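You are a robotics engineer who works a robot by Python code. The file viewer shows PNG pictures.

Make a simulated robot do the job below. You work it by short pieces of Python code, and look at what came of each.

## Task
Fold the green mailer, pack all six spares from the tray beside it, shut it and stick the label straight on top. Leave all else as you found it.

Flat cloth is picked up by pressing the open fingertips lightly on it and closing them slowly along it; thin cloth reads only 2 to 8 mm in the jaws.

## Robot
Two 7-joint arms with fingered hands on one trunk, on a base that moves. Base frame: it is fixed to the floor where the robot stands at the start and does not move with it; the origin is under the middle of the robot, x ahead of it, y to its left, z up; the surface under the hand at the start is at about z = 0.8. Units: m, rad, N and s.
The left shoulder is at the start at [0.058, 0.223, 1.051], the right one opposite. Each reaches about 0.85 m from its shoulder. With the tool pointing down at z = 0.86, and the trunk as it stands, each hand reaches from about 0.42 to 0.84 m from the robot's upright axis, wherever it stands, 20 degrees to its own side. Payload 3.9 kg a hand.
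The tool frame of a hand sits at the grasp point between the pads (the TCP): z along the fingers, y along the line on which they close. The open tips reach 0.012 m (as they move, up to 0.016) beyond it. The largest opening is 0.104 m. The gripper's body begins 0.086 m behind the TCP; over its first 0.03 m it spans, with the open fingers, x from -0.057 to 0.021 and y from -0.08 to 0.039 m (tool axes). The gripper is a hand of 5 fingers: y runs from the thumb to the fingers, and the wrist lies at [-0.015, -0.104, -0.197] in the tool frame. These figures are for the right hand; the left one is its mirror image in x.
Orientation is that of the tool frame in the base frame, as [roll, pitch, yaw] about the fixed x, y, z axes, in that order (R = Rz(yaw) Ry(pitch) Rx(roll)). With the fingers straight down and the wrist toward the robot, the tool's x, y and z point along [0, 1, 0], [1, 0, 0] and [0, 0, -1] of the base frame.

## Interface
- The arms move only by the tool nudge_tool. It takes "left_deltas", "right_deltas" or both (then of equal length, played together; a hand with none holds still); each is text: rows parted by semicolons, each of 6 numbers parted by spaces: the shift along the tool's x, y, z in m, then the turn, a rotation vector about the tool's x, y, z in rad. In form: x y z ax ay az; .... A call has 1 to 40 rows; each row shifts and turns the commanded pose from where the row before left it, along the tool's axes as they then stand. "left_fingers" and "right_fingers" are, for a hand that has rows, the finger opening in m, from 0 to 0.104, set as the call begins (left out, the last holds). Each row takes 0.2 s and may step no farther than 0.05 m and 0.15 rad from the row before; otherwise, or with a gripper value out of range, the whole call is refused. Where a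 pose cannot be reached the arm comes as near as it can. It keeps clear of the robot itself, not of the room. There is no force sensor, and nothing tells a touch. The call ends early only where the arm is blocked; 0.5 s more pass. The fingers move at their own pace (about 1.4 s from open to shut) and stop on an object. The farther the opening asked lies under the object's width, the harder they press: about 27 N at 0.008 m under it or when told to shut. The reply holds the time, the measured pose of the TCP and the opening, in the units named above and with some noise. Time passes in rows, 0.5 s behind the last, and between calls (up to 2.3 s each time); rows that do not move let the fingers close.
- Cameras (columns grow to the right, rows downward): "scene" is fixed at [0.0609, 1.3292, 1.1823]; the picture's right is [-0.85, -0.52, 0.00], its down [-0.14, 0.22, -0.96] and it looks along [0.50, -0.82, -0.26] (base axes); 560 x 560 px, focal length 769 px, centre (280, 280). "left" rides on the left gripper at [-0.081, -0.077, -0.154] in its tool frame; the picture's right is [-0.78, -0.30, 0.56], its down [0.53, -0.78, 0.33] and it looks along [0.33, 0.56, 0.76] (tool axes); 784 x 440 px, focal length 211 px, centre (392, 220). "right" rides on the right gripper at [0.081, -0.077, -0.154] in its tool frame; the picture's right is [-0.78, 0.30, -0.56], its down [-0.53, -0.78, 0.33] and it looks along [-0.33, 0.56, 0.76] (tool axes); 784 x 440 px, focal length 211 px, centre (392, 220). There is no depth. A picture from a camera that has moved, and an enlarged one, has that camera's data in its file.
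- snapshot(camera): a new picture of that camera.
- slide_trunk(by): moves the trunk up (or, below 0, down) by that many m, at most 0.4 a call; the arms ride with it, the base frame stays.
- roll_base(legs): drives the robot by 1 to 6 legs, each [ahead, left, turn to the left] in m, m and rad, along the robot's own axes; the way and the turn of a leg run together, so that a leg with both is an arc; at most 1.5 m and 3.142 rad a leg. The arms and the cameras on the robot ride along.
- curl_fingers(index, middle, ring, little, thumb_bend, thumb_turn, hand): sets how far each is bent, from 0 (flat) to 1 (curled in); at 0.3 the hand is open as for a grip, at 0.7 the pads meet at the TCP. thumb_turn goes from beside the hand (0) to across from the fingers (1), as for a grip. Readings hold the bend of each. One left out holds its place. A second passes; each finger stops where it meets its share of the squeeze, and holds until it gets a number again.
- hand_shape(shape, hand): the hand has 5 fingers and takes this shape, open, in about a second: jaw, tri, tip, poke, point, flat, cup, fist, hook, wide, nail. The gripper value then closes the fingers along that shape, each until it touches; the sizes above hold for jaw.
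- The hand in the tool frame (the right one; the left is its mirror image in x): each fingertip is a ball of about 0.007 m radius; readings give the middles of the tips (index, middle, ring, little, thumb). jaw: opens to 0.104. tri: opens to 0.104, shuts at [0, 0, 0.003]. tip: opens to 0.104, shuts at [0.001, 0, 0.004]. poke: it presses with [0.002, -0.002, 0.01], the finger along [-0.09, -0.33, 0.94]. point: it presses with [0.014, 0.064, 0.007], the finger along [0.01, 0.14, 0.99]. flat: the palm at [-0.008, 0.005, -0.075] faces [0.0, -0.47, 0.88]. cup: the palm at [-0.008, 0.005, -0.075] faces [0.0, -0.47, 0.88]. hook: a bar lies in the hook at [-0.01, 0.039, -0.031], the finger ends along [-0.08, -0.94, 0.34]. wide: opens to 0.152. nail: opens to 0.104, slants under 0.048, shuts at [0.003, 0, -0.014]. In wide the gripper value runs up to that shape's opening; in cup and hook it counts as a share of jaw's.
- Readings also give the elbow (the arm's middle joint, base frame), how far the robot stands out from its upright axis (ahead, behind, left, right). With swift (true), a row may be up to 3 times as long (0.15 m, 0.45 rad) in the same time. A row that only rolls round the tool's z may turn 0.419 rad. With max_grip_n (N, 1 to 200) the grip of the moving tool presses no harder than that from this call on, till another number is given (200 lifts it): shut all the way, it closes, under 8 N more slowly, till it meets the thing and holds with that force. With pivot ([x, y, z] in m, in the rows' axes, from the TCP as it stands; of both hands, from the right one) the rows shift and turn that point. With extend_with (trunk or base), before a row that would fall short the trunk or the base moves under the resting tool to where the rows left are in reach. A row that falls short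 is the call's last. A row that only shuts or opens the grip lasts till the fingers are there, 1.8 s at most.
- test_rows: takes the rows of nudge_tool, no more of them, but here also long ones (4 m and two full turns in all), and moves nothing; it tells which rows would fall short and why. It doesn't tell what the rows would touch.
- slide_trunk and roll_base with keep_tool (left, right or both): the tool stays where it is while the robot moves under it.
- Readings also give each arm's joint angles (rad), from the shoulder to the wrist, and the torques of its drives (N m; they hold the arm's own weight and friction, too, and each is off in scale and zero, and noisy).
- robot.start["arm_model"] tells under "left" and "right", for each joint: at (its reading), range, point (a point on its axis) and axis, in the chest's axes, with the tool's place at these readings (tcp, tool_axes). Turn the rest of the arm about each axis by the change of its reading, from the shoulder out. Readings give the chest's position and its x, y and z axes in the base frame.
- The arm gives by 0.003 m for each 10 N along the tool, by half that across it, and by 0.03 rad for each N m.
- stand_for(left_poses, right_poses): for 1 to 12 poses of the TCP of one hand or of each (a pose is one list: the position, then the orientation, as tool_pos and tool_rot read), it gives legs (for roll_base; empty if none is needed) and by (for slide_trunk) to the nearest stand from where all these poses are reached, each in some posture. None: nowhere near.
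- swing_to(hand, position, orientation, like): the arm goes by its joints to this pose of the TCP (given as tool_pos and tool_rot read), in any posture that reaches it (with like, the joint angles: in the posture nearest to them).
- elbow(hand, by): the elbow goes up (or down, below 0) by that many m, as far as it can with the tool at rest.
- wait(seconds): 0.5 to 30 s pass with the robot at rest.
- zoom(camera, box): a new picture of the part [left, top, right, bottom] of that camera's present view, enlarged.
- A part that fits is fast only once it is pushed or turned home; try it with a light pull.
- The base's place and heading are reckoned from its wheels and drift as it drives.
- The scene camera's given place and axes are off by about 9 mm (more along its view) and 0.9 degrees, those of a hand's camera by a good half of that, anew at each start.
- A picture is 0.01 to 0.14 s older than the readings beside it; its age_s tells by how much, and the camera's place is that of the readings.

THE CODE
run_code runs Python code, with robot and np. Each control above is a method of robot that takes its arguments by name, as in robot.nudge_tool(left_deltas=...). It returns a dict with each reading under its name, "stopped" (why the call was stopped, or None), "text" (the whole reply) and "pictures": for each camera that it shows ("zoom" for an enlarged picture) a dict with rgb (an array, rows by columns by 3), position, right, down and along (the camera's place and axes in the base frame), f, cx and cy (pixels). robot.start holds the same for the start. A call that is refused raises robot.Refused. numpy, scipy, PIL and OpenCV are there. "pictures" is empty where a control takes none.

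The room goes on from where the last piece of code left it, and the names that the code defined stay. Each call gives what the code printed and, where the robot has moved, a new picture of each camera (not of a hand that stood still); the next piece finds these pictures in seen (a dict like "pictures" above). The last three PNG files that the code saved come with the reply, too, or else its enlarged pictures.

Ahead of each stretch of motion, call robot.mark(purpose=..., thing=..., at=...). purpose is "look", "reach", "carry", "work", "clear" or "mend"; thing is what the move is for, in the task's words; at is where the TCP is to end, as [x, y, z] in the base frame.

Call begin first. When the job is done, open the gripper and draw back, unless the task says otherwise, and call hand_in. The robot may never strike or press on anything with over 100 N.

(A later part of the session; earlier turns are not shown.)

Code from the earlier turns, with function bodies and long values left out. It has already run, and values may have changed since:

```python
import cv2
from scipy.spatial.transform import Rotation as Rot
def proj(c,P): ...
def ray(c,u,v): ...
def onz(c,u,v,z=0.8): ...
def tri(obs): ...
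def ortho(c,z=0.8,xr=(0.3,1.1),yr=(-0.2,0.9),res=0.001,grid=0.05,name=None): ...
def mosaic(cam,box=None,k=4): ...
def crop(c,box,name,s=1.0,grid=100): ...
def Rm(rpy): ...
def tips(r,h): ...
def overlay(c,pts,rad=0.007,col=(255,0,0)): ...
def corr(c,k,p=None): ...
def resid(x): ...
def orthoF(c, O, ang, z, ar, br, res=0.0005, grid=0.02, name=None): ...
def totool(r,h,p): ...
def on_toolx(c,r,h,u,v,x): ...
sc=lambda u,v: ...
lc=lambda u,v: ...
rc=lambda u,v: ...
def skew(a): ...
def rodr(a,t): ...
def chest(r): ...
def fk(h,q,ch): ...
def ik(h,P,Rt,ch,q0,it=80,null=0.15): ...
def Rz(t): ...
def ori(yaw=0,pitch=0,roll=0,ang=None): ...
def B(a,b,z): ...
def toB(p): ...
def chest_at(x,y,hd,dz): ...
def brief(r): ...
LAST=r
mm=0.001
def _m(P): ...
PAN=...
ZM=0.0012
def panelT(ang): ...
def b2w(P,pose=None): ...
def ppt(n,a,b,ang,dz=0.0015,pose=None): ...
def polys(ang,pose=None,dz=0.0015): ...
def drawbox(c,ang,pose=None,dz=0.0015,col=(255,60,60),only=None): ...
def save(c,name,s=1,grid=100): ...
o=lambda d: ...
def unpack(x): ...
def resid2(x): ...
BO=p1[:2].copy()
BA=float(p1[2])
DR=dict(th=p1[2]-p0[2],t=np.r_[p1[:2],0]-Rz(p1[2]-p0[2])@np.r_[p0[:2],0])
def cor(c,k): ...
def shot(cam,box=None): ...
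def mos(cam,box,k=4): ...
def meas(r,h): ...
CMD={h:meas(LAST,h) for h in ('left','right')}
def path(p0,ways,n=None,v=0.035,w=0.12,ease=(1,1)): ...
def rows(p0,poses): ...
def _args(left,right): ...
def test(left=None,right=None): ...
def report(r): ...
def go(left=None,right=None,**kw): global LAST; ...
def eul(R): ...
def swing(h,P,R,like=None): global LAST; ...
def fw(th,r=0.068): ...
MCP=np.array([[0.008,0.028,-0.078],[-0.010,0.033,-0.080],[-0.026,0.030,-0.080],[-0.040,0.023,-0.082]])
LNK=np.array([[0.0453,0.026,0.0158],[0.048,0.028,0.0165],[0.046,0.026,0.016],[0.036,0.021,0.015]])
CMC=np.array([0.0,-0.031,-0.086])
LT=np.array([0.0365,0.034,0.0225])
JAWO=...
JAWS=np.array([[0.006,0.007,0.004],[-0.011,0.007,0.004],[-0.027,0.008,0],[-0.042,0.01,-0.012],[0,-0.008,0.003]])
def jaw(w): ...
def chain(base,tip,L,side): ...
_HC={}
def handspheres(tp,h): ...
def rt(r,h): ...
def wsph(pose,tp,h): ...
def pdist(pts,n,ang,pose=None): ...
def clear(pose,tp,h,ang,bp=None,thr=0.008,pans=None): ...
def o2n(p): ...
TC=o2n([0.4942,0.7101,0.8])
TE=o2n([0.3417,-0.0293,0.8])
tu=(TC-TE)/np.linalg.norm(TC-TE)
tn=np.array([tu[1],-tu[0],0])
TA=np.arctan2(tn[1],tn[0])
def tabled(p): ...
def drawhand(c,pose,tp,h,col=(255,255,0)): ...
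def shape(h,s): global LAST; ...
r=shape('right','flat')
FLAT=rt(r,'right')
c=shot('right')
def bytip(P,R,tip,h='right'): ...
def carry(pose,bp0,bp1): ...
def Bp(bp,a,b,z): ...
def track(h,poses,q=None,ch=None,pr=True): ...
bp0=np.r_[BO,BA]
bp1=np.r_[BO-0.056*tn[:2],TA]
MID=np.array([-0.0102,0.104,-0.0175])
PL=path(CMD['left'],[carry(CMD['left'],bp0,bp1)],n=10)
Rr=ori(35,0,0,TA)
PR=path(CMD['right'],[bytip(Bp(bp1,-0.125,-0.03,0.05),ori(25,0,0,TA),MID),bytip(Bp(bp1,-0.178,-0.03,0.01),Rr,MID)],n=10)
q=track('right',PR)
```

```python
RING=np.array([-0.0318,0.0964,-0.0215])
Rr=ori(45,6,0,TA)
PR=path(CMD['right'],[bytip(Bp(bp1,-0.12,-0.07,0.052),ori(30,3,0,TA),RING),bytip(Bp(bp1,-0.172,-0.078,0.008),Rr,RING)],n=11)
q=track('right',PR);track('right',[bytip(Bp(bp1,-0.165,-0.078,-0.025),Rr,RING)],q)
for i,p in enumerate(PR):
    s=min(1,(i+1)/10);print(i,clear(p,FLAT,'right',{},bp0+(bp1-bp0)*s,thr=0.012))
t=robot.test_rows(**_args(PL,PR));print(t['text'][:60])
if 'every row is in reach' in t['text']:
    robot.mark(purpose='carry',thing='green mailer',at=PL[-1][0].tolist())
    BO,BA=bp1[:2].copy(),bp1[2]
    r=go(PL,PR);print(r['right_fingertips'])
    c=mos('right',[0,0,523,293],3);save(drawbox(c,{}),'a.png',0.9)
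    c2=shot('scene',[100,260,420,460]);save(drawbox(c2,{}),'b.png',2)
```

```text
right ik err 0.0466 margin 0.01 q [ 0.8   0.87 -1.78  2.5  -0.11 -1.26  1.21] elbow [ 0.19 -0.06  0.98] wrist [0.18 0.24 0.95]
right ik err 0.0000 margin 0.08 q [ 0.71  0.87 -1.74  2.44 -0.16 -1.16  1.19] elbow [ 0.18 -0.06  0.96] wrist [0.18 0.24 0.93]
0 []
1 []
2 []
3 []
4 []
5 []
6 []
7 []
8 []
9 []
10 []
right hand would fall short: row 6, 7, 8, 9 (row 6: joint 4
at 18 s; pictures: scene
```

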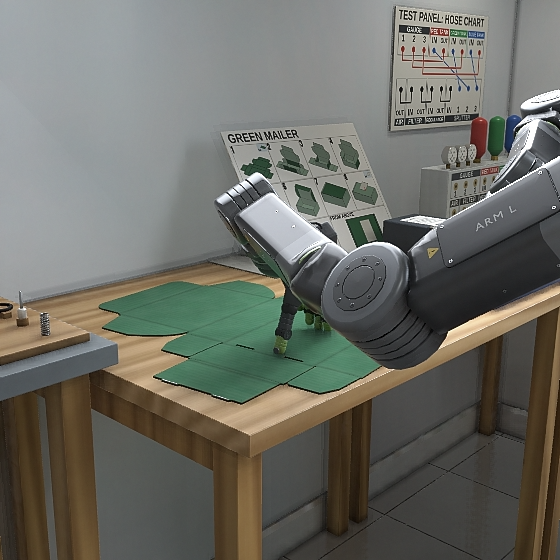

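```python
Rr=ori(52,18,0,TA)
PR=path(CMD['right'],[bytip(Bp(bp1,-0.10,-0.05,0.045),ori(36,13,0,TA),RING),bytip(Bp(bp1,-0.175,-0.055,0.006),Rr,RING)],n=11)
q=track('right',PR);track('right',[bytip(Bp(bp1,-0.165,-0.055,-0.025),Rr,RING)],q)
for i,p in enumerate(PR):
    s=min(1,(i+1)/10);print(i,clear(p,FLAT,'right',{},bp0+(bp1-bp0)*s,thr=0.012))
t=robot.test_rows(**_args(PL,PR+[bytip(Bp(bp1,-0.165,-0.055,-0.025),Rr,RING)]));print(t['text'][:400])
if 'every row is in reach' in t['text']:
    robot.mark(purpose='carry',thing='green mailer',at=PL[-1][0].tolist())
    BO,BA=bp1[:2].copy(),bp1[2]
    r=go(PL,PR);print(r['right_fingertips'])
    c=mos('right',[0,0,523,293],3);save(drawbox(c,{}),'a.png',0.9)
    c2=shot('scene',[100,260,420,460]);save(drawbox(c2,{}),'b.png',2)
```

```text
right ik err 0.0000 margin 0.07 q [ 0.63  0.93 -1.72  2.41 -0.44 -0.91  1.22] elbow [ 0.15 -0.07  0.97] wrist [0.17 0.23 0.91]
right ik err 0.0000 margin 0.21 q [ 0.56  0.92 -1.67  2.3  -0.47 -0.82  1.24] elbow [ 0.14 -0.07  0.96] wrist [0.18 0.22 0.88]
0 []
1 []
2 []
3 []
4 []
5 []
6 []
7 []
8 ['F:ring3+ 10.9']
9 []
10 []
every row is in reach
left fingertips at the last pose, as now bent (base frame): [[0.527, 0.383, 0.81], [0.544, 0.378, 0.809], [0.56, 0.374, 0.813], [0.576, 0.374, 0.832], [0.557, 0.496, 0.811]]
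right fingertips at the last pose, as now bent (base frame): [[0.347, 0.4, 0.772], [0.37, 0.391, 0.772], [0.376, 0.369, 0.775], [0.372, 0.336, 0.778], [0.289, 0.398, 0.785]]
t 22.0 stopped None
left B [-13.3  46.5  15. ] err mm [ 1.7 -1.5  4.5] rot [-0.012  0.001 -0.003] w 0.1039 q [ 0.9   0.31 -0.72  1.32  1.32 -1.52 -1.07] el [0.34 0.71 0.95]
   bend [0.3, 0.3, 0.3, 0.3, 0.3, 0.97] tipsB [[-20.1, -11.7, 13.1], [-1.7, -11.2, 11.4], [15.3, -14.0, 15.1], [29.8, -9.4, 34.8], [-13.3, 105.6, 12.4]]
right B [-251.1 -100.7  -44.4] err mm [ 1.3  1.7 -0.2] rot [ 0.004 -0.001  0.002] w 0.0001 q [ 1.1   0.8  -2.25  2.41 -0.54 -1.08  1.59] el [ 0.24 -0.05  1.01]
   bend [0.0, 0.0, 0.0, 0.02, 0.7, 0.0] tipsB [[-208.6, -27.1, 8.0], [-183.4, -32.4, 6.4], [-173.5, -54.6, 7.9], [-171.8, -87.1, 9.0], [-259.4, -44.8, 18.2]]
EXTRA ["left joints allow a turn about the tool's z of: [1.92, -2.618]", "right joints allow a turn about the tool's z of: [1.745, -1.222]"]
[[0.012, 0.0961, -0.0242], [-0.0111, 0.1065, -0.0192], [-0.0326, 0.0961, -0.0241], [-0.054, 0.0731, -0.0326], [0.041, 0.0561, -0.0477]]
at 22 s; pictures: scene, right, left, b.png
```

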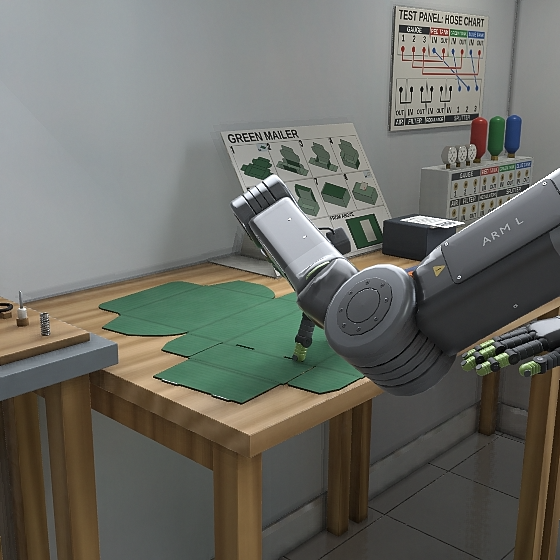

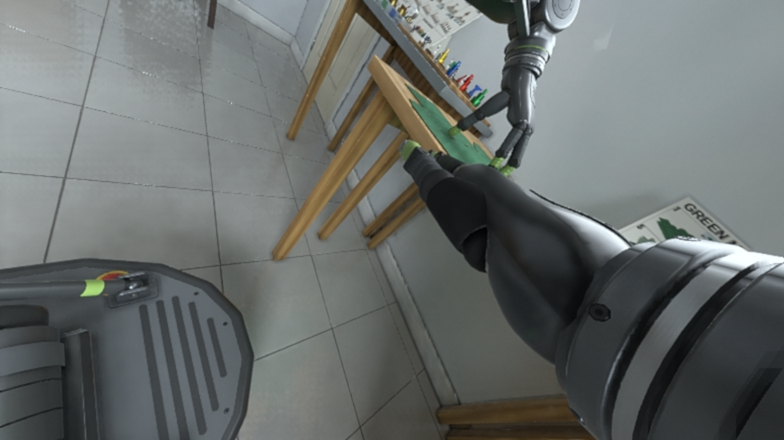

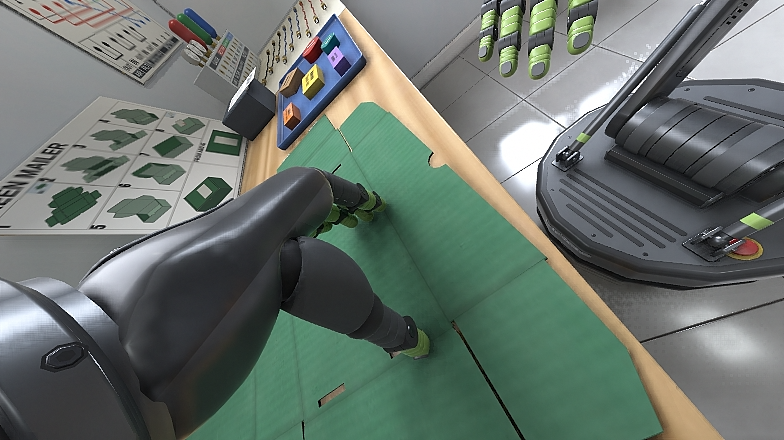

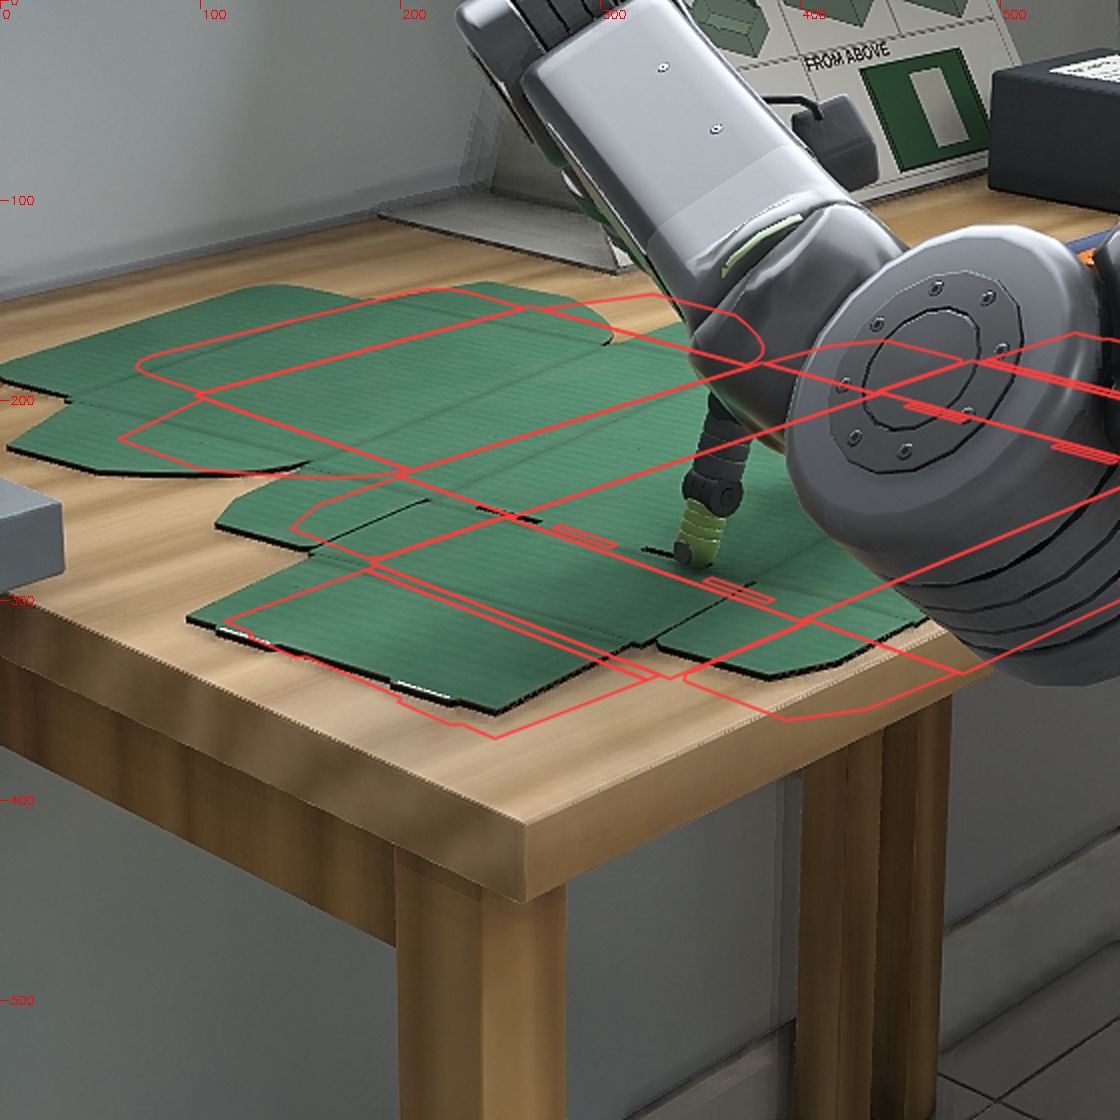

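```python
BO,BA=bp0[:2].copy(),bp0[2]
c=shot('right',[430,115,540,177]);save(overlay(c,tips(LAST,'left')),'a.png',1.6)
c2=shot('scene',[275,325,335,385]);save(drawbox(overlay(c2,tips(LAST,'left')),{}),'b.png',1.5)
c3=shot('left',[310,180,420,242]);save(c3,'c.png',1.5)
print(toB(tips(LAST,'left'))*1000,LAST['left_fingertips'],LAST['left_joint torques'])
```

```text
[[-76.9746   0.6626  13.0667]
 [-58.7416  -1.8527  11.3806]
 [-42.4052  -7.3441  15.1309]
 [-27.3776  -5.0483  34.7931]
 [-51.4362 115.3752  12.4141]] [[-0.007, 0.0581, 0.0026], [0.0114, 0.0577, 0.0043], [0.0284, 0.0606, 0.0006], [0.0429, 0.0562, -0.0191], [0.0002, -0.0592, 0.0019]] [13.84, 0.15, 2.74, 4.48, 0.27, 0.1, -0.02]
at 22 s; pictures: a.png, b.png, c.png
```

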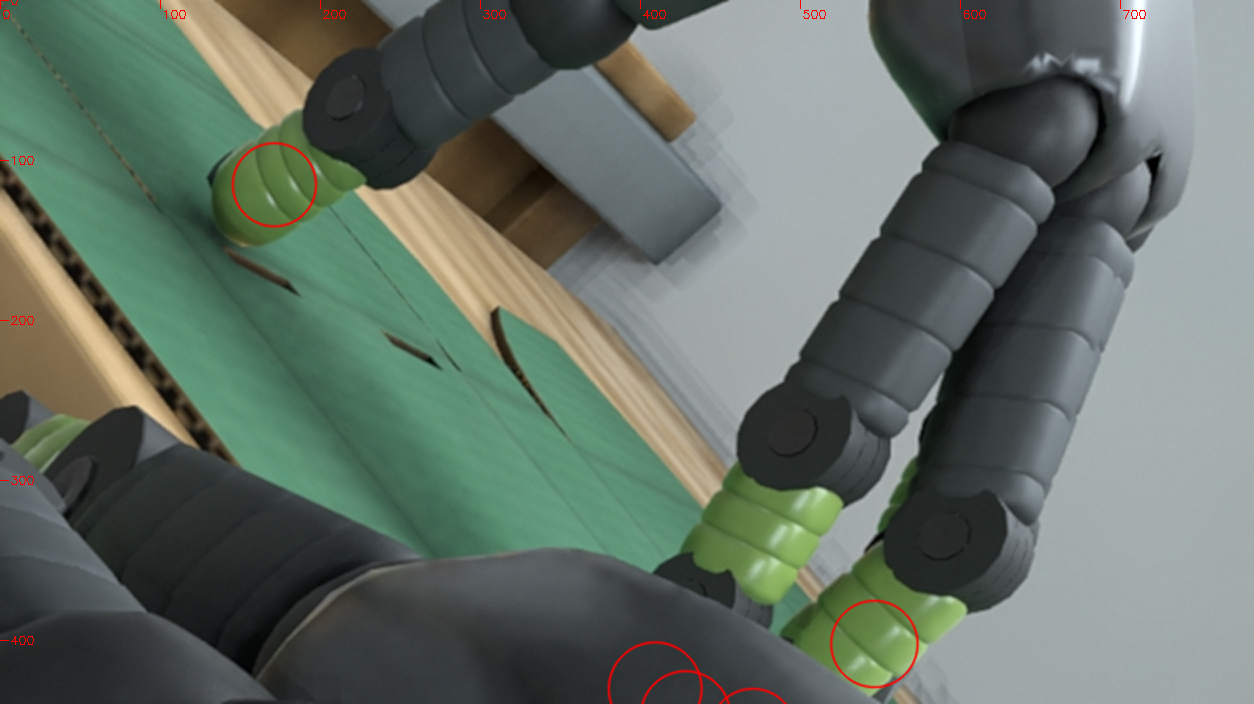

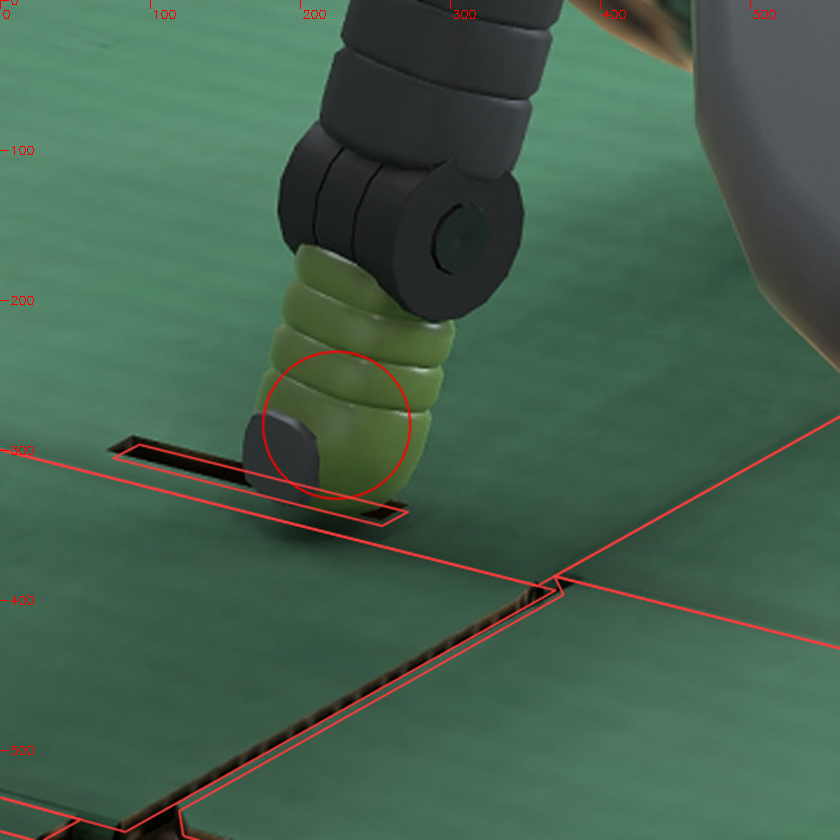

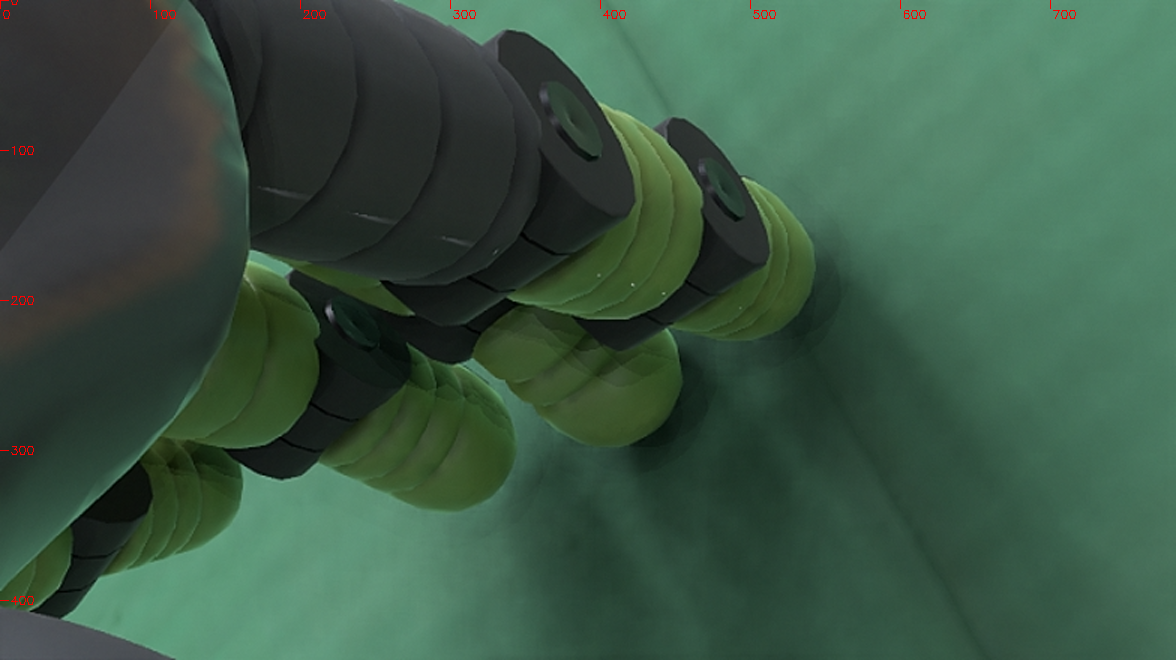

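```python
def curl(h,**kw):
    global LAST
    r=robot.curl_fingers(hand=h,**kw);LAST=r;print(h,r['stopped'],r[h+'_fingertips'],r[h+'_bend'],r[h+'_gripper_width']);return r
robot.mark(purpose='mend',thing='green mailer',at=CMD['left'][0].tolist())
r=curl('left',index=0.2,middle=0.02,ring=0.19,little=0.2);report(r)
FLAT=rt(r,'right')
c=shot('right',[430,115,540,177]);save(overlay(c,tips(LAST,'left')),'a.png',1.6)
```

```text
left None [[-0.0079, 0.0724, -0.0043], [0.0113, 0.1035, -0.0156], [0.029, 0.0751, -0.0061], [0.0468, 0.0635, -0.0234], [-0.0001, -0.06, 0.0026]] [0.2, 0.03, 0.19, 0.2, 0.23, 0.98] 0.1173
t 24.1 stopped None
left B [-61.7  56.7  13.8] err mm [ 0.7 -2.   3.3] rot [-0.006 -0.003 -0.002] w 0.1173 q [ 0.9   0.32 -0.73  1.32  1.32 -1.52 -1.06] el [0.34 0.71 0.95]
   bend [0.2, 0.03, 0.19, 0.2, 0.23, 0.98] tipsB [[-80.9, -13.5, 18.5], [-66.9, -47.2, 29.9], [-44.9, -22.0, 20.2], [-25.5, -13.2, 37.4], [-52.3, 116.0, 10.9]]
right B [-319.1  -50.3  -44.5] err mm [ 1.7  1.4 -0.3] rot [0.004 0.001 0.003] w 0.0001 q [ 1.1   0.8  -2.25  2.41 -0.54 -1.08  1.59] el [ 0.24 -0.05  1.01]
   bend [0.0, 0.0, 0.0, 0.03, 0.7, 0.0] tipsB [[-265.4, 15.5, 7.9], [-241.3, 6.2, 6.3], [-235.1, -17.3, 7.8], [-238.6, -49.7, 8.8], [-318.3, 6.1, 18.1]]
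at 24 s; pictures: scene, left, a.png
```

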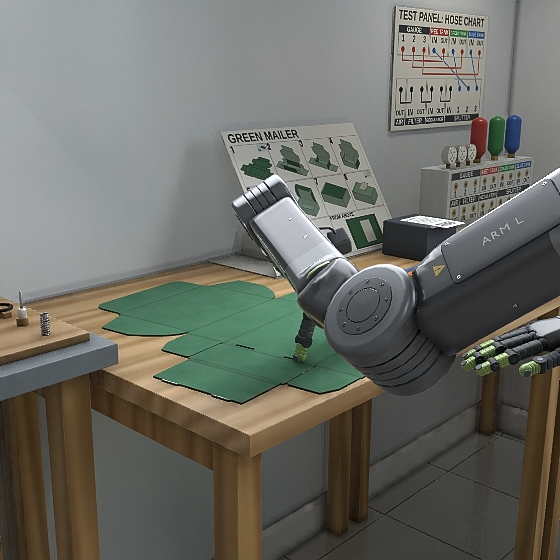

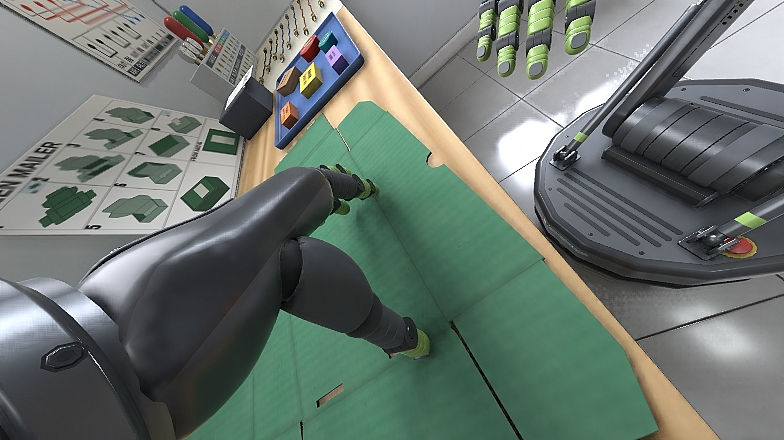

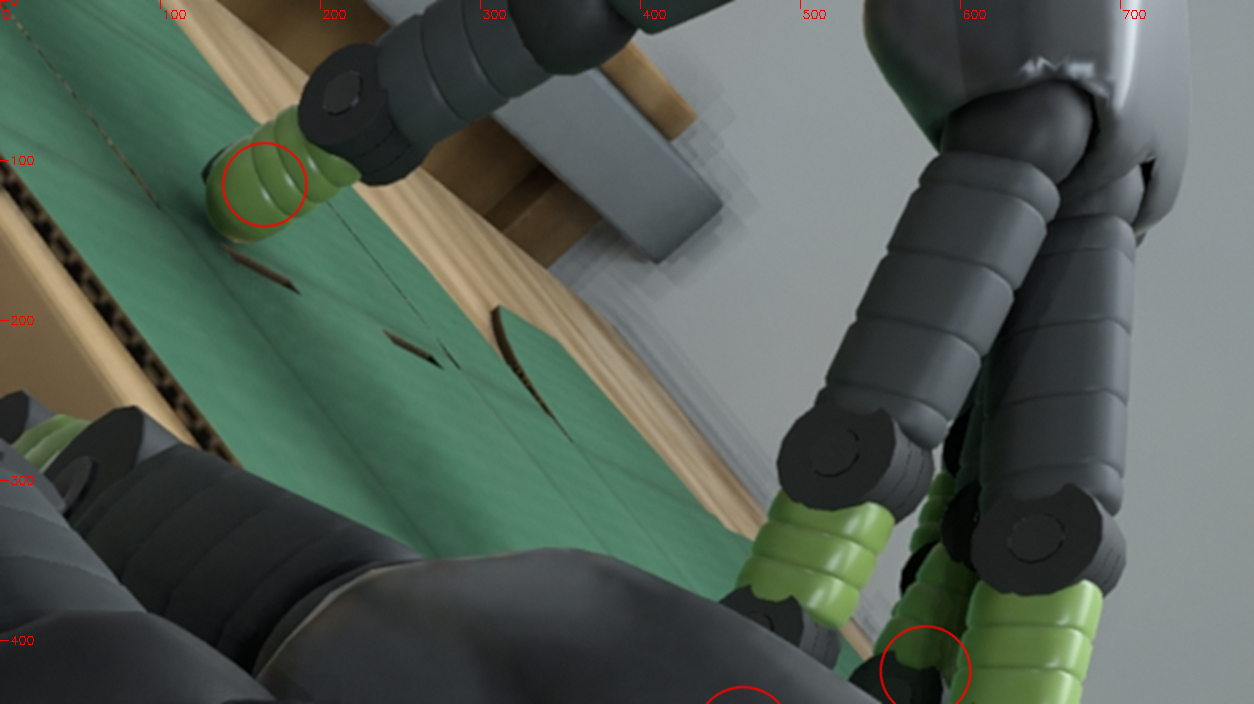

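```python
def tripod(tp,idx,R0,rad=None):
    t=np.array(tp)[list(idx)].copy()
    if rad is not None: t[:,2]+=np.array(rad)
    n=np.cross(t[1]-t[0],t[2]-t[0]);n/=np.linalg.norm(n);n*=np.sign(n[2])
    w=R0@n;ax=np.cross(w,[0,0,-1.]);s=np.linalg.norm(ax)
    return rodr(ax/s,np.arcsin(s))@R0
HT=np.array(LAST['left_fingertips'])
Rh=tripod(HT,(0,2,4),ori(-90),rad=[0,0,0.0005]);print(np.degrees(Rot.from_matrix(ori(-90).T@Rh).as_rotvec()))
def holdpose(z,a=-0.015,b=0.104): return (B(a,b,z)-Rh@HT[4],Rh)
print(toB(HT@Rh.T+holdpose(0.011)[0])*1000)
PL=path(CMD['left'],[(CMD['left'][0]+[0.004,0,0.014],CMD['left'][1]),holdpose(0.022)],n=5)
PL+=path(PL[-1],[holdpose(0.0075)],n=3)
PL+=[PL[-1]]
robot.mark(purpose='reach',thing='green mailer',at=PL[-1][0].tolist())
r=go(PL);print(r['left_fingertips'])
PL=path(CMD['left'],[carry(CMD['left'],bp0,bp1)],n=10)
robot.mark(purpose='carry',thing='green mailer',at=PL[-1][0].tolist())
BO,BA=bp1[:2].copy(),bp1[2]
r=go(PL);print(r['left_fingertips'])
c=shot('left');save(drawbox(c,{}),'a.png',1.6)
c2=shot('scene',[100,260,420,460]);save(drawbox(c2,{}),'b.png',2)
```

```text
[ 3.3465 -2.545   0.    ]
[[-22.6578 -28.587   10.5013]
 [ -3.0155 -60.2685  19.104 ]
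 [ 14.2822 -31.3396  10.5013]
 [ 32.8475 -20.7459  27.6418]
 [-15.     104.      11.    ]]
t 26.5 stopped None
left B [-14.4  42.1   8.4] err mm [ 0.5 -1.8  1.8] rot [-0.005 -0.004  0.002] w 0.118 q [ 1.02  0.2  -0.75  1.06  1.24 -1.47 -1.  ] el [0.36 0.67 0.97]
   bend [0.19, 0.02, 0.19, 0.2, 0.34, 0.99] tipsB [[-22.0, -31.5, 9.3], [-2.7, -62.9, 19.6], [14.6, -33.2, 9.0], [33.3, -22.6, 26.0], [-14.4, 102.2, 9.0]]
right B [-318.8  -51.5  -43.6] err mm [2.  0.2 0.6] rot [0.004 0.001 0.003] w 0.0001 q [ 1.1   0.8  -2.25  2.41 -0.53 -1.08  1.59] el [ 0.24 -0.05  1.02]
   bend [0.0, 0.0, 0.0, 0.02, 0.7, 0.0] tipsB [[-265.0, 14.3, 8.8], [-240.9, 5.0, 7.2], [-234.8, -18.5, 8.7], [-238.2, -51.8, 10.2], [-317.9, 4.9, 19.0]]
EXTRA ["left joints allow a turn about the tool's z of: [0.698, -2.793]"]
[[-0.0076, 0.0735, -0.0045], [0.0112, 0.1042, -0.0174], [0.029, 0.0751, -0.0061], [0.0468, 0.0635, -0.0234], [-0.0001, -0.06, 0.0026]]
t 29.0 stopped None
left B [-13.   43.3   9.9] err mm [ 1.9 -0.7  3.3] rot [-0.004  0.003 -0.001] w 0.1157 q [ 0.94  0.28 -0.76  1.28  1.28 -1.56 -1.03] el [0.35 0.7  0.95]
   bend [0.22, 0.02, 0.19, 0.2, 0.34, 0.99] tipsB [[-21.4, -26.9, 9.2], [-1.1, -61.7, 21.1], [16.2, -32.0, 10.7], [34.7, -21.3, 27.9], [-13.2, 103.3, 10.6]]
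right B [-250.6 -101.9  -43.5] err mm [1.8 0.5 0.7] rot [0.004 0.001 0.003] w 0.0001 q [ 1.1   0.8  -2.25  2.41 -0.53 -1.08  1.59] el [ 0.24 -0.05  1.02]
   bend [0.0, 0.0, 0.0, 0.02, 0.7, 0.0] tipsB [[-208.1, -28.4, 8.9], [-182.8, -33.7, 7.3], [-173.0, -55.9, 8.8], [-171.6, -88.0, 10.8], [-258.8, -46.1, 19.1]]
EXTRA ["left joints allow a turn about the tool's z of: [1.396, -2.618]"]
[[-0.0085, 0.0701, -0.0028], [0.0112, 0.1042, -0.0174], [0.029, 0.0751, -0.0061], [0.0468, 0.0635, -0.0234], [-0.0001, -0.06, 0.0026]]
at 29 s; pictures: scene, left, a.png, b.png
```

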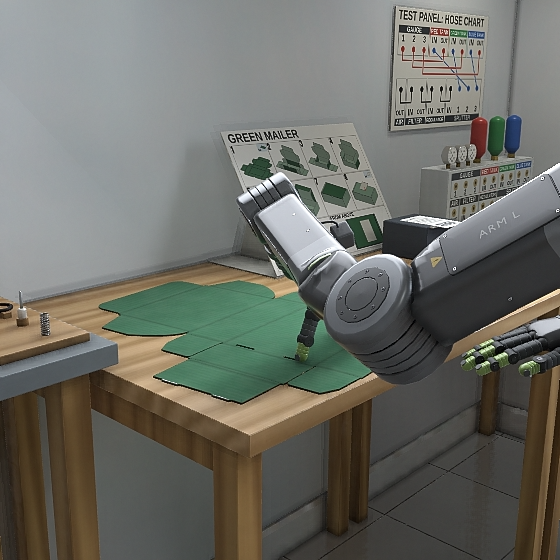

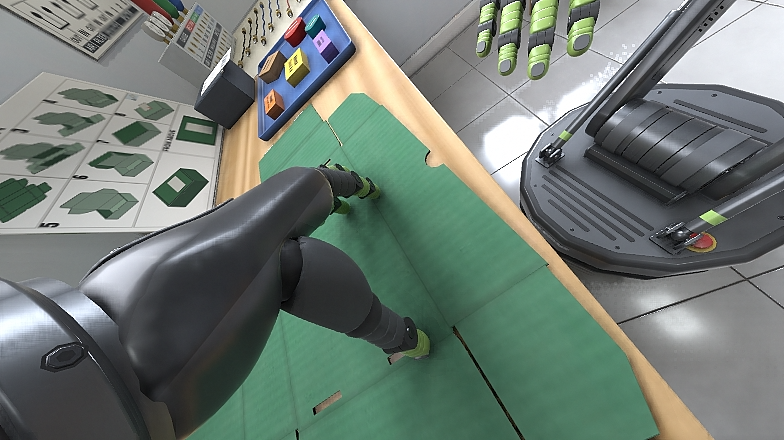

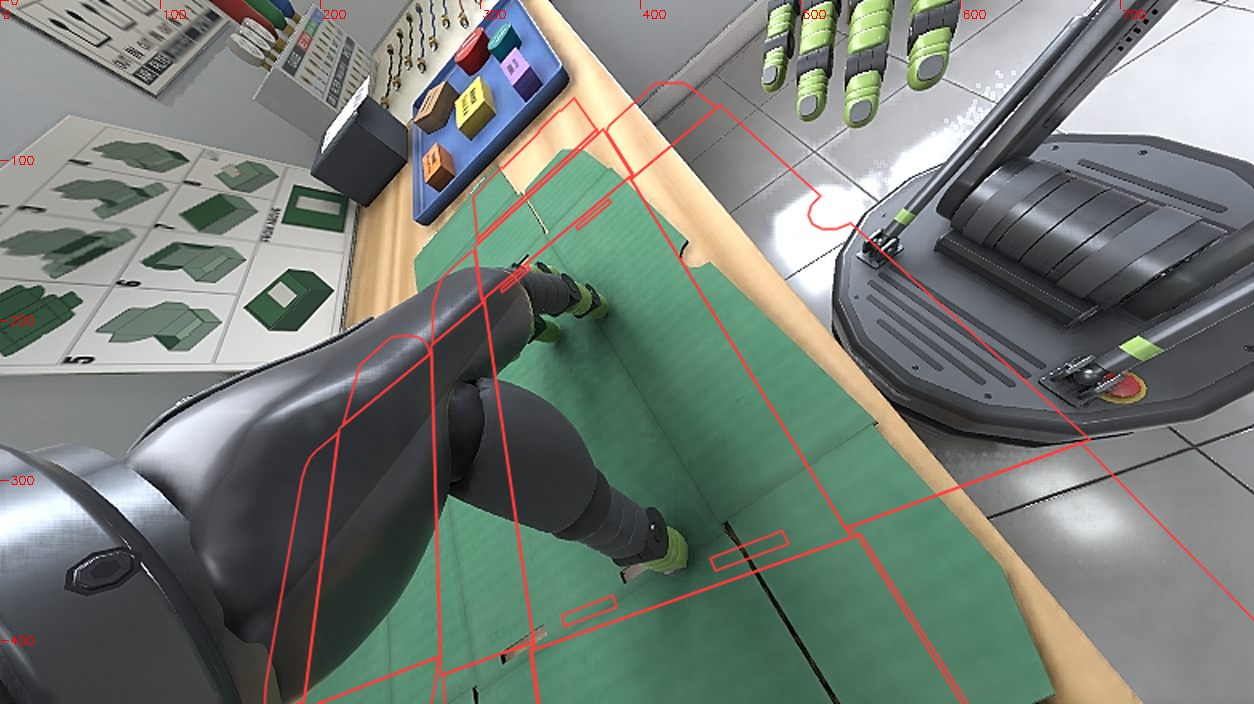

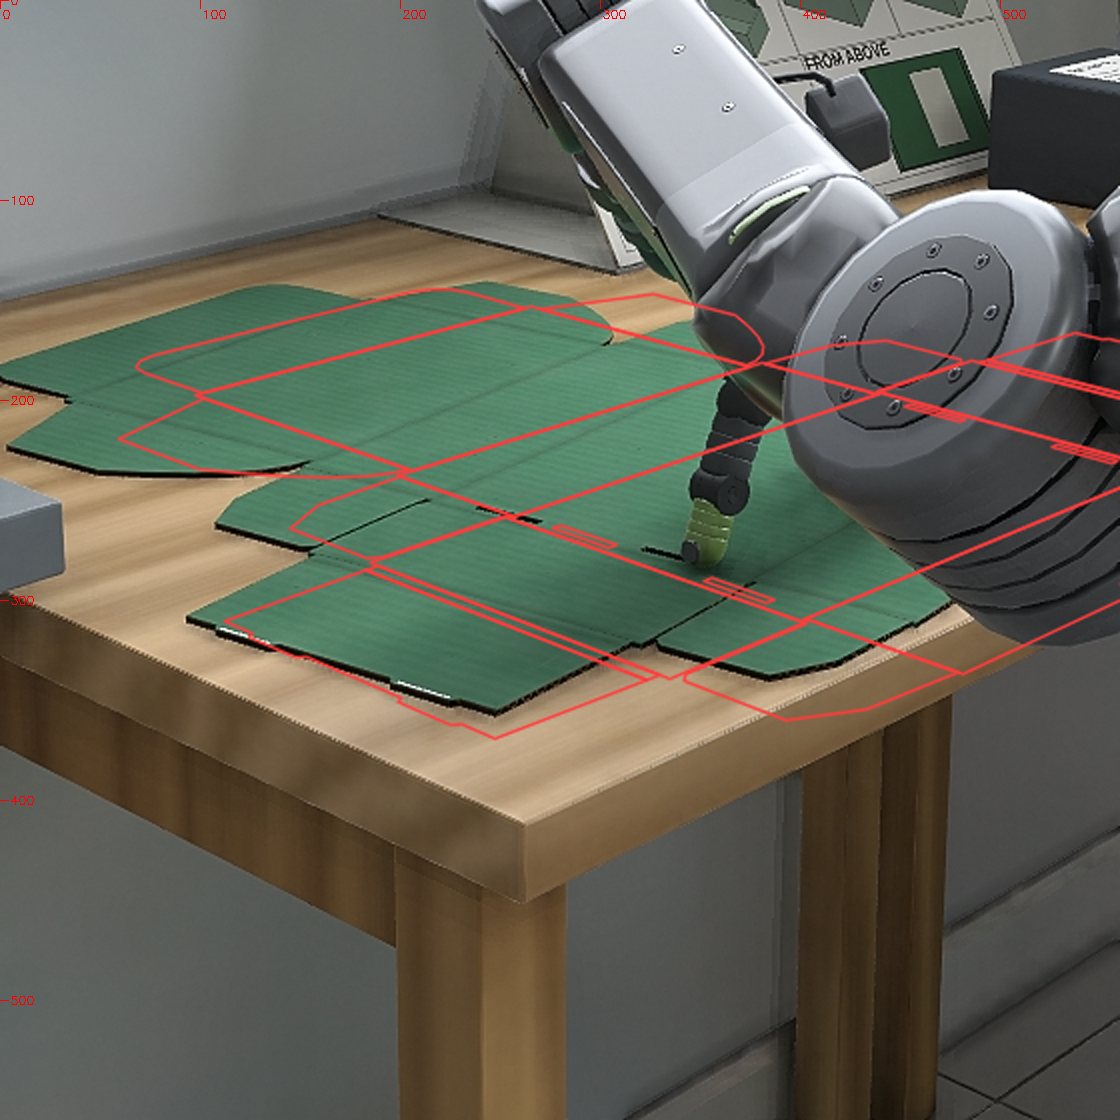

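```python
BO,BA=bp0[:2].copy(),bp0[2]
c=shot('scene',[455,335,505,385]);save(overlay(c,tips(LAST,'right')),'a.png',2,50)
c2=shot('left',[470,30,600,103]);save(overlay(c2,tips(LAST,'right')),'b.png',1.6)
T=tips(LAST,'right');Rr=meas(LAST,'right')[1]
print('view in tool',ray(c,*proj(c,T[1]))@Rr,'px per mm',c['f']/((T[1]-c['position'])@c['along'])*0.002)
fd=np.array([0,0.74,0.67]);fn=np.array([0,0.67,-0.74])
print(2*proj(c,[T[1],T[1]+Rr@fd*0.01,T[1]+Rr@fn*0.01]))
```

```text
view in tool [-0.8652 -0.449   0.2232] px per mm 17.104427892881983
[[252.4642 663.0865]
 [ 98.6861 736.1301]
 [195.4615 519.9091]]
at 29 s; pictures: a.png, b.png
```

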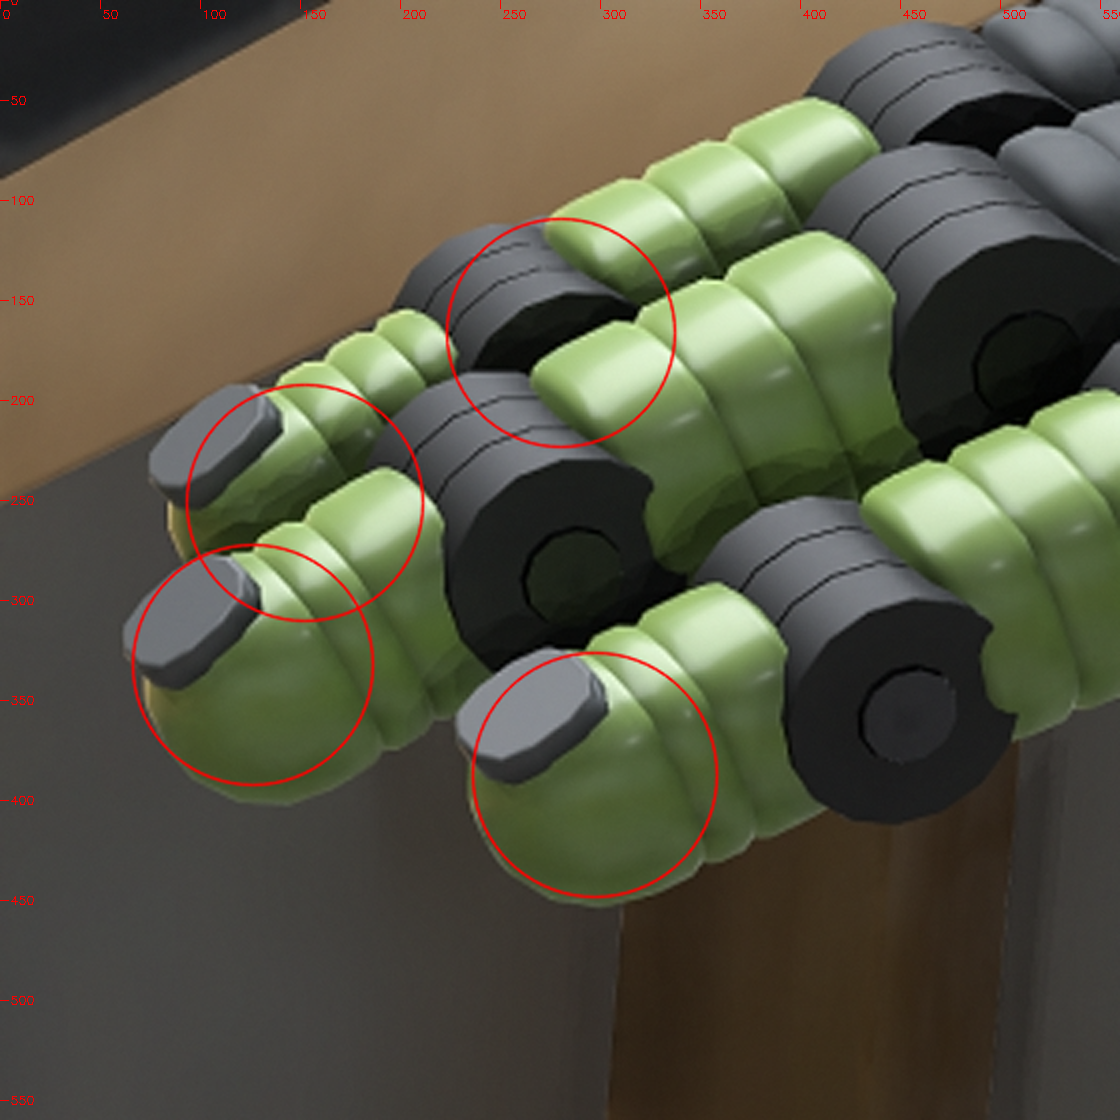

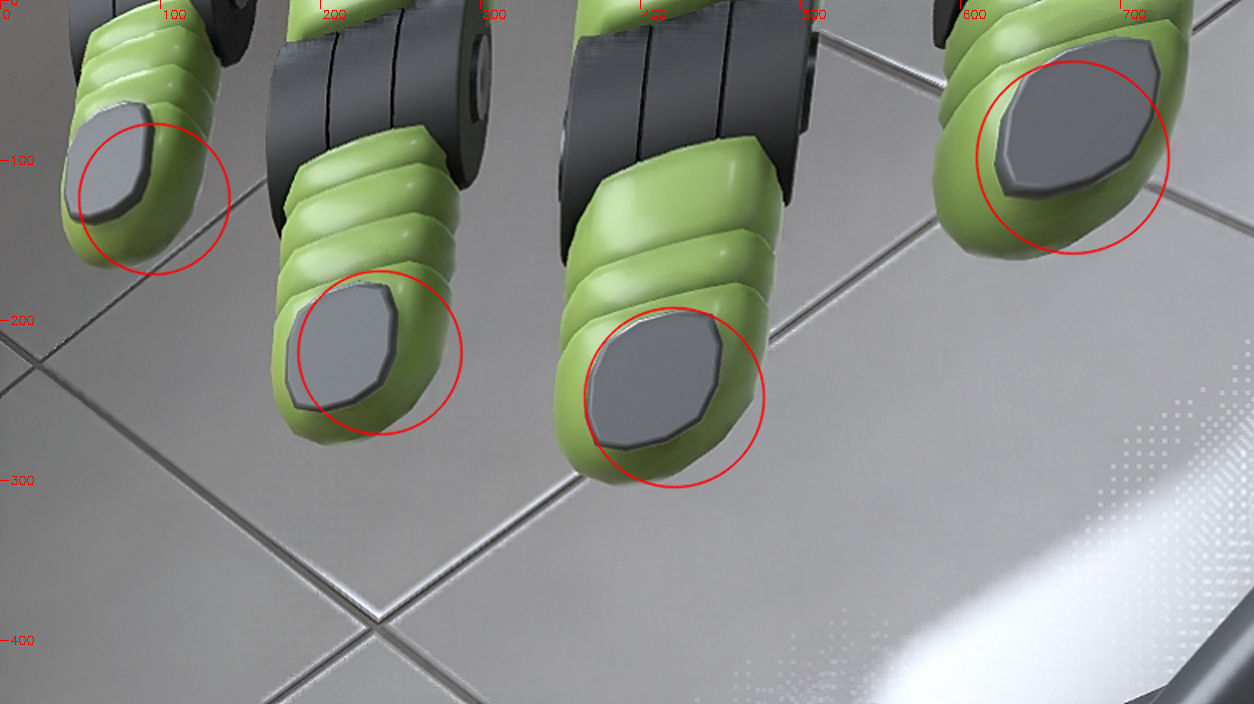

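```python
def boxd(p,c0,ang,lo,hi):
    q=(p-c0)@Rz(ang);v=np.maximum(np.array(lo)-q,q-np.array(hi))
    return np.where((v>0).any(1),np.linalg.norm(np.maximum(v,0),axis=1),v.max(1))
OBST={'tray':(o2n([0.413,0.128,0.8]),np.radians(-10.5),[0,-0.33,0],[0.23,0,0.018]),
'spares':(o2n([0.413,0.128,0.8]),np.radians(-10.5),[0.02,-0.3,0],[0.21,-0.03,0.04]),
'ntable':(o2n([0.716,0.675,0.8]),TA,[0,0,0.0],[0.4,0.8,0.052]),
'nitems':(o2n([0.716,0.675,0.8]),TA,[0.03,0.02,0.0],[0.4,0.8,0.15]),
'board':(o2n([0.812,0.153,0.8]),np.radians(-10.5),[0,-0.42,0],[0.25,0,0.06]),
'board2':(o2n([0.812,0.153,0.8]),np.radians(-10.5),[0.03,-0.42,0],[0.25,0,0.3]),
'disp':(o2n([0.62,-0.10,0.8]),TA,[0,-0.14,0],[0.15,0,0.09])}
def clear2(pose,tp,h,ang,bp=None,thr=0.008,pans=None):
    res=clear(pose,tp,h,ang,bp,thr,pans);p,rad,l=wsph(pose,tp,h)
    for n,o in OBST.items():
        d=boxd(p,*o)-rad;i=d.argmin()
        if d[i]<max(thr,0.012): res.append('%s:%s %.1f'%(n,l[i],d[i]*1000))
    return res
HOLD=rt(LAST,'left');HOLD[0]=[0.0079,0.0724,-0.0043]
bp2=np.r_[bp0[:2]-0.143*tn[:2]+0.004*tu[:2],TA]
RL=ori(-45,-10,-7);RR=ori(15,-25,0)
hl=lambda a,z:bytip(B(a,0.21,z),RL,HOLD[0],'left')
hr=lambda a,z:bytip(B(a,-0.222,z),RR,FLAT[1])
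for nm,ps,tp,h in (('L',hl(0.086,0.007),HOLD,'left'),('R',hr(0.086,0.007),FLAT,'right')):
    t_=np.array(tp)*([-1,1,1] if h=='left' else 1);print(nm,(toB(t_@ps[1].T+ps[0])*1000).round(0).tolist(),clear2(ps,tp,h,{}))
PL=path(CMD['left'],[(CMD['left'][0]+[0.01,0.01,0.03],CMD['left'][1]),hl(0.07,0.04),hl(0.087,0.016)],n=15)+[hl(0.087,0.010),hl(0.086,0.0062)]
PR=path(CMD['right'],[bytip(B(-0.17,-0.08,0.05),ori(38,5),FLAT[1]),bytip(B(-0.03,-0.18,0.065),ori(24,-14),FLAT[1]),hr(0.075,0.04),hr(0.087,0.016)],n=15)+[hr(0.087,0.010),hr(0.086,0.0062)]
track('left',PL);track('right',PR)
for i,(a,b) in enumerate(zip(PL,PR)): print(i,clear2(a,HOLD,'left',{}),clear2(b,FLAT,'right',{}))
for s in np.linspace(0,1,6):
    Q=np.vstack(list(polys({},bp0+(bp2-bp0)*s).values()));print(s,[round(boxd(Q,*OBST[n]).min()*1000) for n in ('tray','board','ntable')])
t=robot.test_rows(**_args(PL,PR));print(t['text'][:300])
```

```text
L [[86.0, 210.0, 7.0], [124.0, 201.0, 12.0], [114.0, 235.0, 4.0], [121.0, 255.0, 21.0], [-2.0, 308.0, 22.0]] ['IL:index3+ 5.9', 'table:ring3 -3.9']
R [[73.0, -202.0, 16.0], [86.0, -222.0, 7.0], [84.0, -245.0, 16.0], [73.0, -270.0, 33.0], [40.0, -180.0, 54.0]] ['RR:index3+ 6.6', 'IR:index3+ 5.4', 'table:middle3 -0.8']
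left ik err 0.0000 margin 0.47 q [ 1.16  0.63 -1.01  0.97  1.45 -1.22 -0.54] elbow [0.35 0.79 1.03] wrist [0.64 0.72 1.02]
right ik err 0.0114 margin 0.01 q [ 1.38  0.68 -1.45  1.32  1.32 -1.3   0.37] elbow [ 0.3  -0.02  1.08] wrist [0.57 0.12 1.06]
0 [] []
1 [] []
2 [] []
3 [] []
4 [] []
5 [] []
6 [] []
7 [] []
8 [] []
9 [] []
10 [] []
11 [] []
12 [] []
13 [] []
14 ['table:ring3 5.1'] []
15 ['IL:index3+ 8.0', 'table:ring3 -0.9'] ['table:middle3 2.2']
16 ['IL:index3+ 5.7', 'table:ring3 -4.7'] ['RR:index3+ 5.8', 'IR:index3+ 4.6', 'table:middle3 -1.6']
0.0 [13, 53, 42]
0.2 [16, 52, 55]
0.4 [18, 50, 72]
0.6000000000000001 [21, 67, 91]
0.8 [24, 95, 110]
1.0 [24, 98, 129]
every row is in reach
left fingertips at the last pose, as now bent (base frame): [[0.699, 0.583, 0.807], [0.737, 0.572, 0.813], [0.729, 0.606, 0.805], [0.738, 0.625, 0.823], [0.617, 0.684, 0.824]]
right fingertips at the last pose, as now bent (base frame): [[0.668, 0.174, 0.815], [0.679, 0.153, 0.
at 29 s; pictures: scene
```

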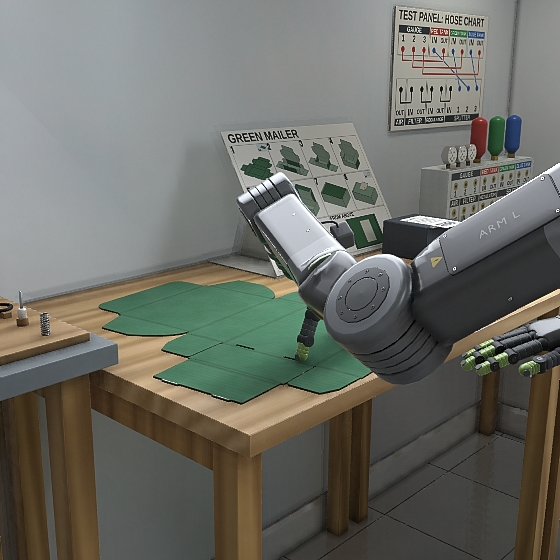

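```python
RL=ori(-45,-10,6)
t_=HOLD*[-1,1,1];ps=hl(0.086,0.007);print((toB(t_@ps[1].T+ps[0])*1000).round(0).tolist(),clear2(ps,HOLD,'left',{}))
PL=path(CMD['left'],[(CMD['left'][0]+[0.01,0.01,0.03],CMD['left'][1]),hl(0.07,0.04),hl(0.087,0.016)],n=15)+[hl(0.087,0.010),hl(0.086,0.0062)]
PR=path(CMD['right'],[bytip(B(-0.15,-0.07,0.04),ori(40,10),FLAT[1]),bytip(B(-0.02,-0.18,0.06),ori(24,-12),FLAT[1]),hr(0.075,0.04),hr(0.087,0.016)],n=15)+[hr(0.087,0.010),hr(0.086,0.0062)]
track('right',PR)
for i,(a,b) in enumerate(zip(PL,PR)):
    x=clear2(a,HOLD,'left',{})+clear2(b,FLAT,'right',{})
    if x: print(i,x)
t=robot.test_rows(**_args(PL,PR));print(t['text'][:30])
if 'every row is in reach' in t['text']:
    robot.mark(purpose='reach',thing='side flaps of the green mailer',at=PR[-1][0].tolist())
    r=go(PL,PR)
    c=shot('left',[280,140,520,275]);save(drawbox(overlay(c,tips(LAST,'left')),{}),'a.png',1.3)
    c=shot('right',[280,80,520,215]);save(drawbox(overlay(c,tips(LAST,'right')),{}),'b.png',1.3)
```

```text
[[86.0, 210.0, 7.0], [122.0, 198.0, 16.0], [114.0, 233.0, 12.0], [120.0, 250.0, 33.0], [-1.0, 309.0, 24.0]] ['IL:index3+ 5.9', 'table:index3 -0.8']
right ik err 0.0000 margin 0.08 q [ 1.39  0.68 -1.45  1.32  1.32 -1.29  0.37] elbow [ 0.3  -0.02  1.08] wrist [0.57 0.12 1.06]
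15 ['IL:index3+ 8.0', 'table:index3 2.2', 'table:middle3 2.2']
16 ['IL:index3+ 5.7', 'table:index3 -1.6', 'RR:index3+ 5.8', 'IR:index3+ 4.6', 'table:middle3 -1.6']
every row is in reach
left fin
t 33.8 stopped None
left B [ 40.1 266.   17.3] err mm [-0.9 -0.8  1.9] rot [-0.002 -0.001 -0.001] w 0.1173 q [ 0.92  0.56 -0.6   1.25  0.96 -1.34 -0.51] el [0.32 0.78 0.97]
   bend [0.21, 0.02, 0.19, 0.2, 0.34, 0.99] tipsB [[85.8, 209.5, 7.7], [121.6, 197.8, 17.6], [113.5, 232.6, 13.3], [119.0, 249.6, 34.1], [-1.9, 308.2, 25.1]]
right B [ -17.5 -238.1   33.3] err mm [ 0.4  0.2 -0.5] rot [-0.005  0.    -0.002] w 0.0001 q [ 1.76  0.64 -2.08  1.34  1.69 -0.98  0.39] el [ 0.32 -0.01  1.17]
   bend [0.0, 0.0, 0.0, 0.02, 0.7, 0.0] tipsB [[73.4, -201.2, 15.1], [86.8, -222.1, 7.2], [85.0, -244.2, 15.0], [73.5, -269.5, 32.9], [40.2, -180.1, 53.2]]
EXTRA ["left joints allow a turn about the tool's z of: [0.873, -2.618]", "right joints allow a turn about the tool's z of: [1.92, -1.222]"]
at 34 s; pictures: scene, right, left, a.png, b.png
```

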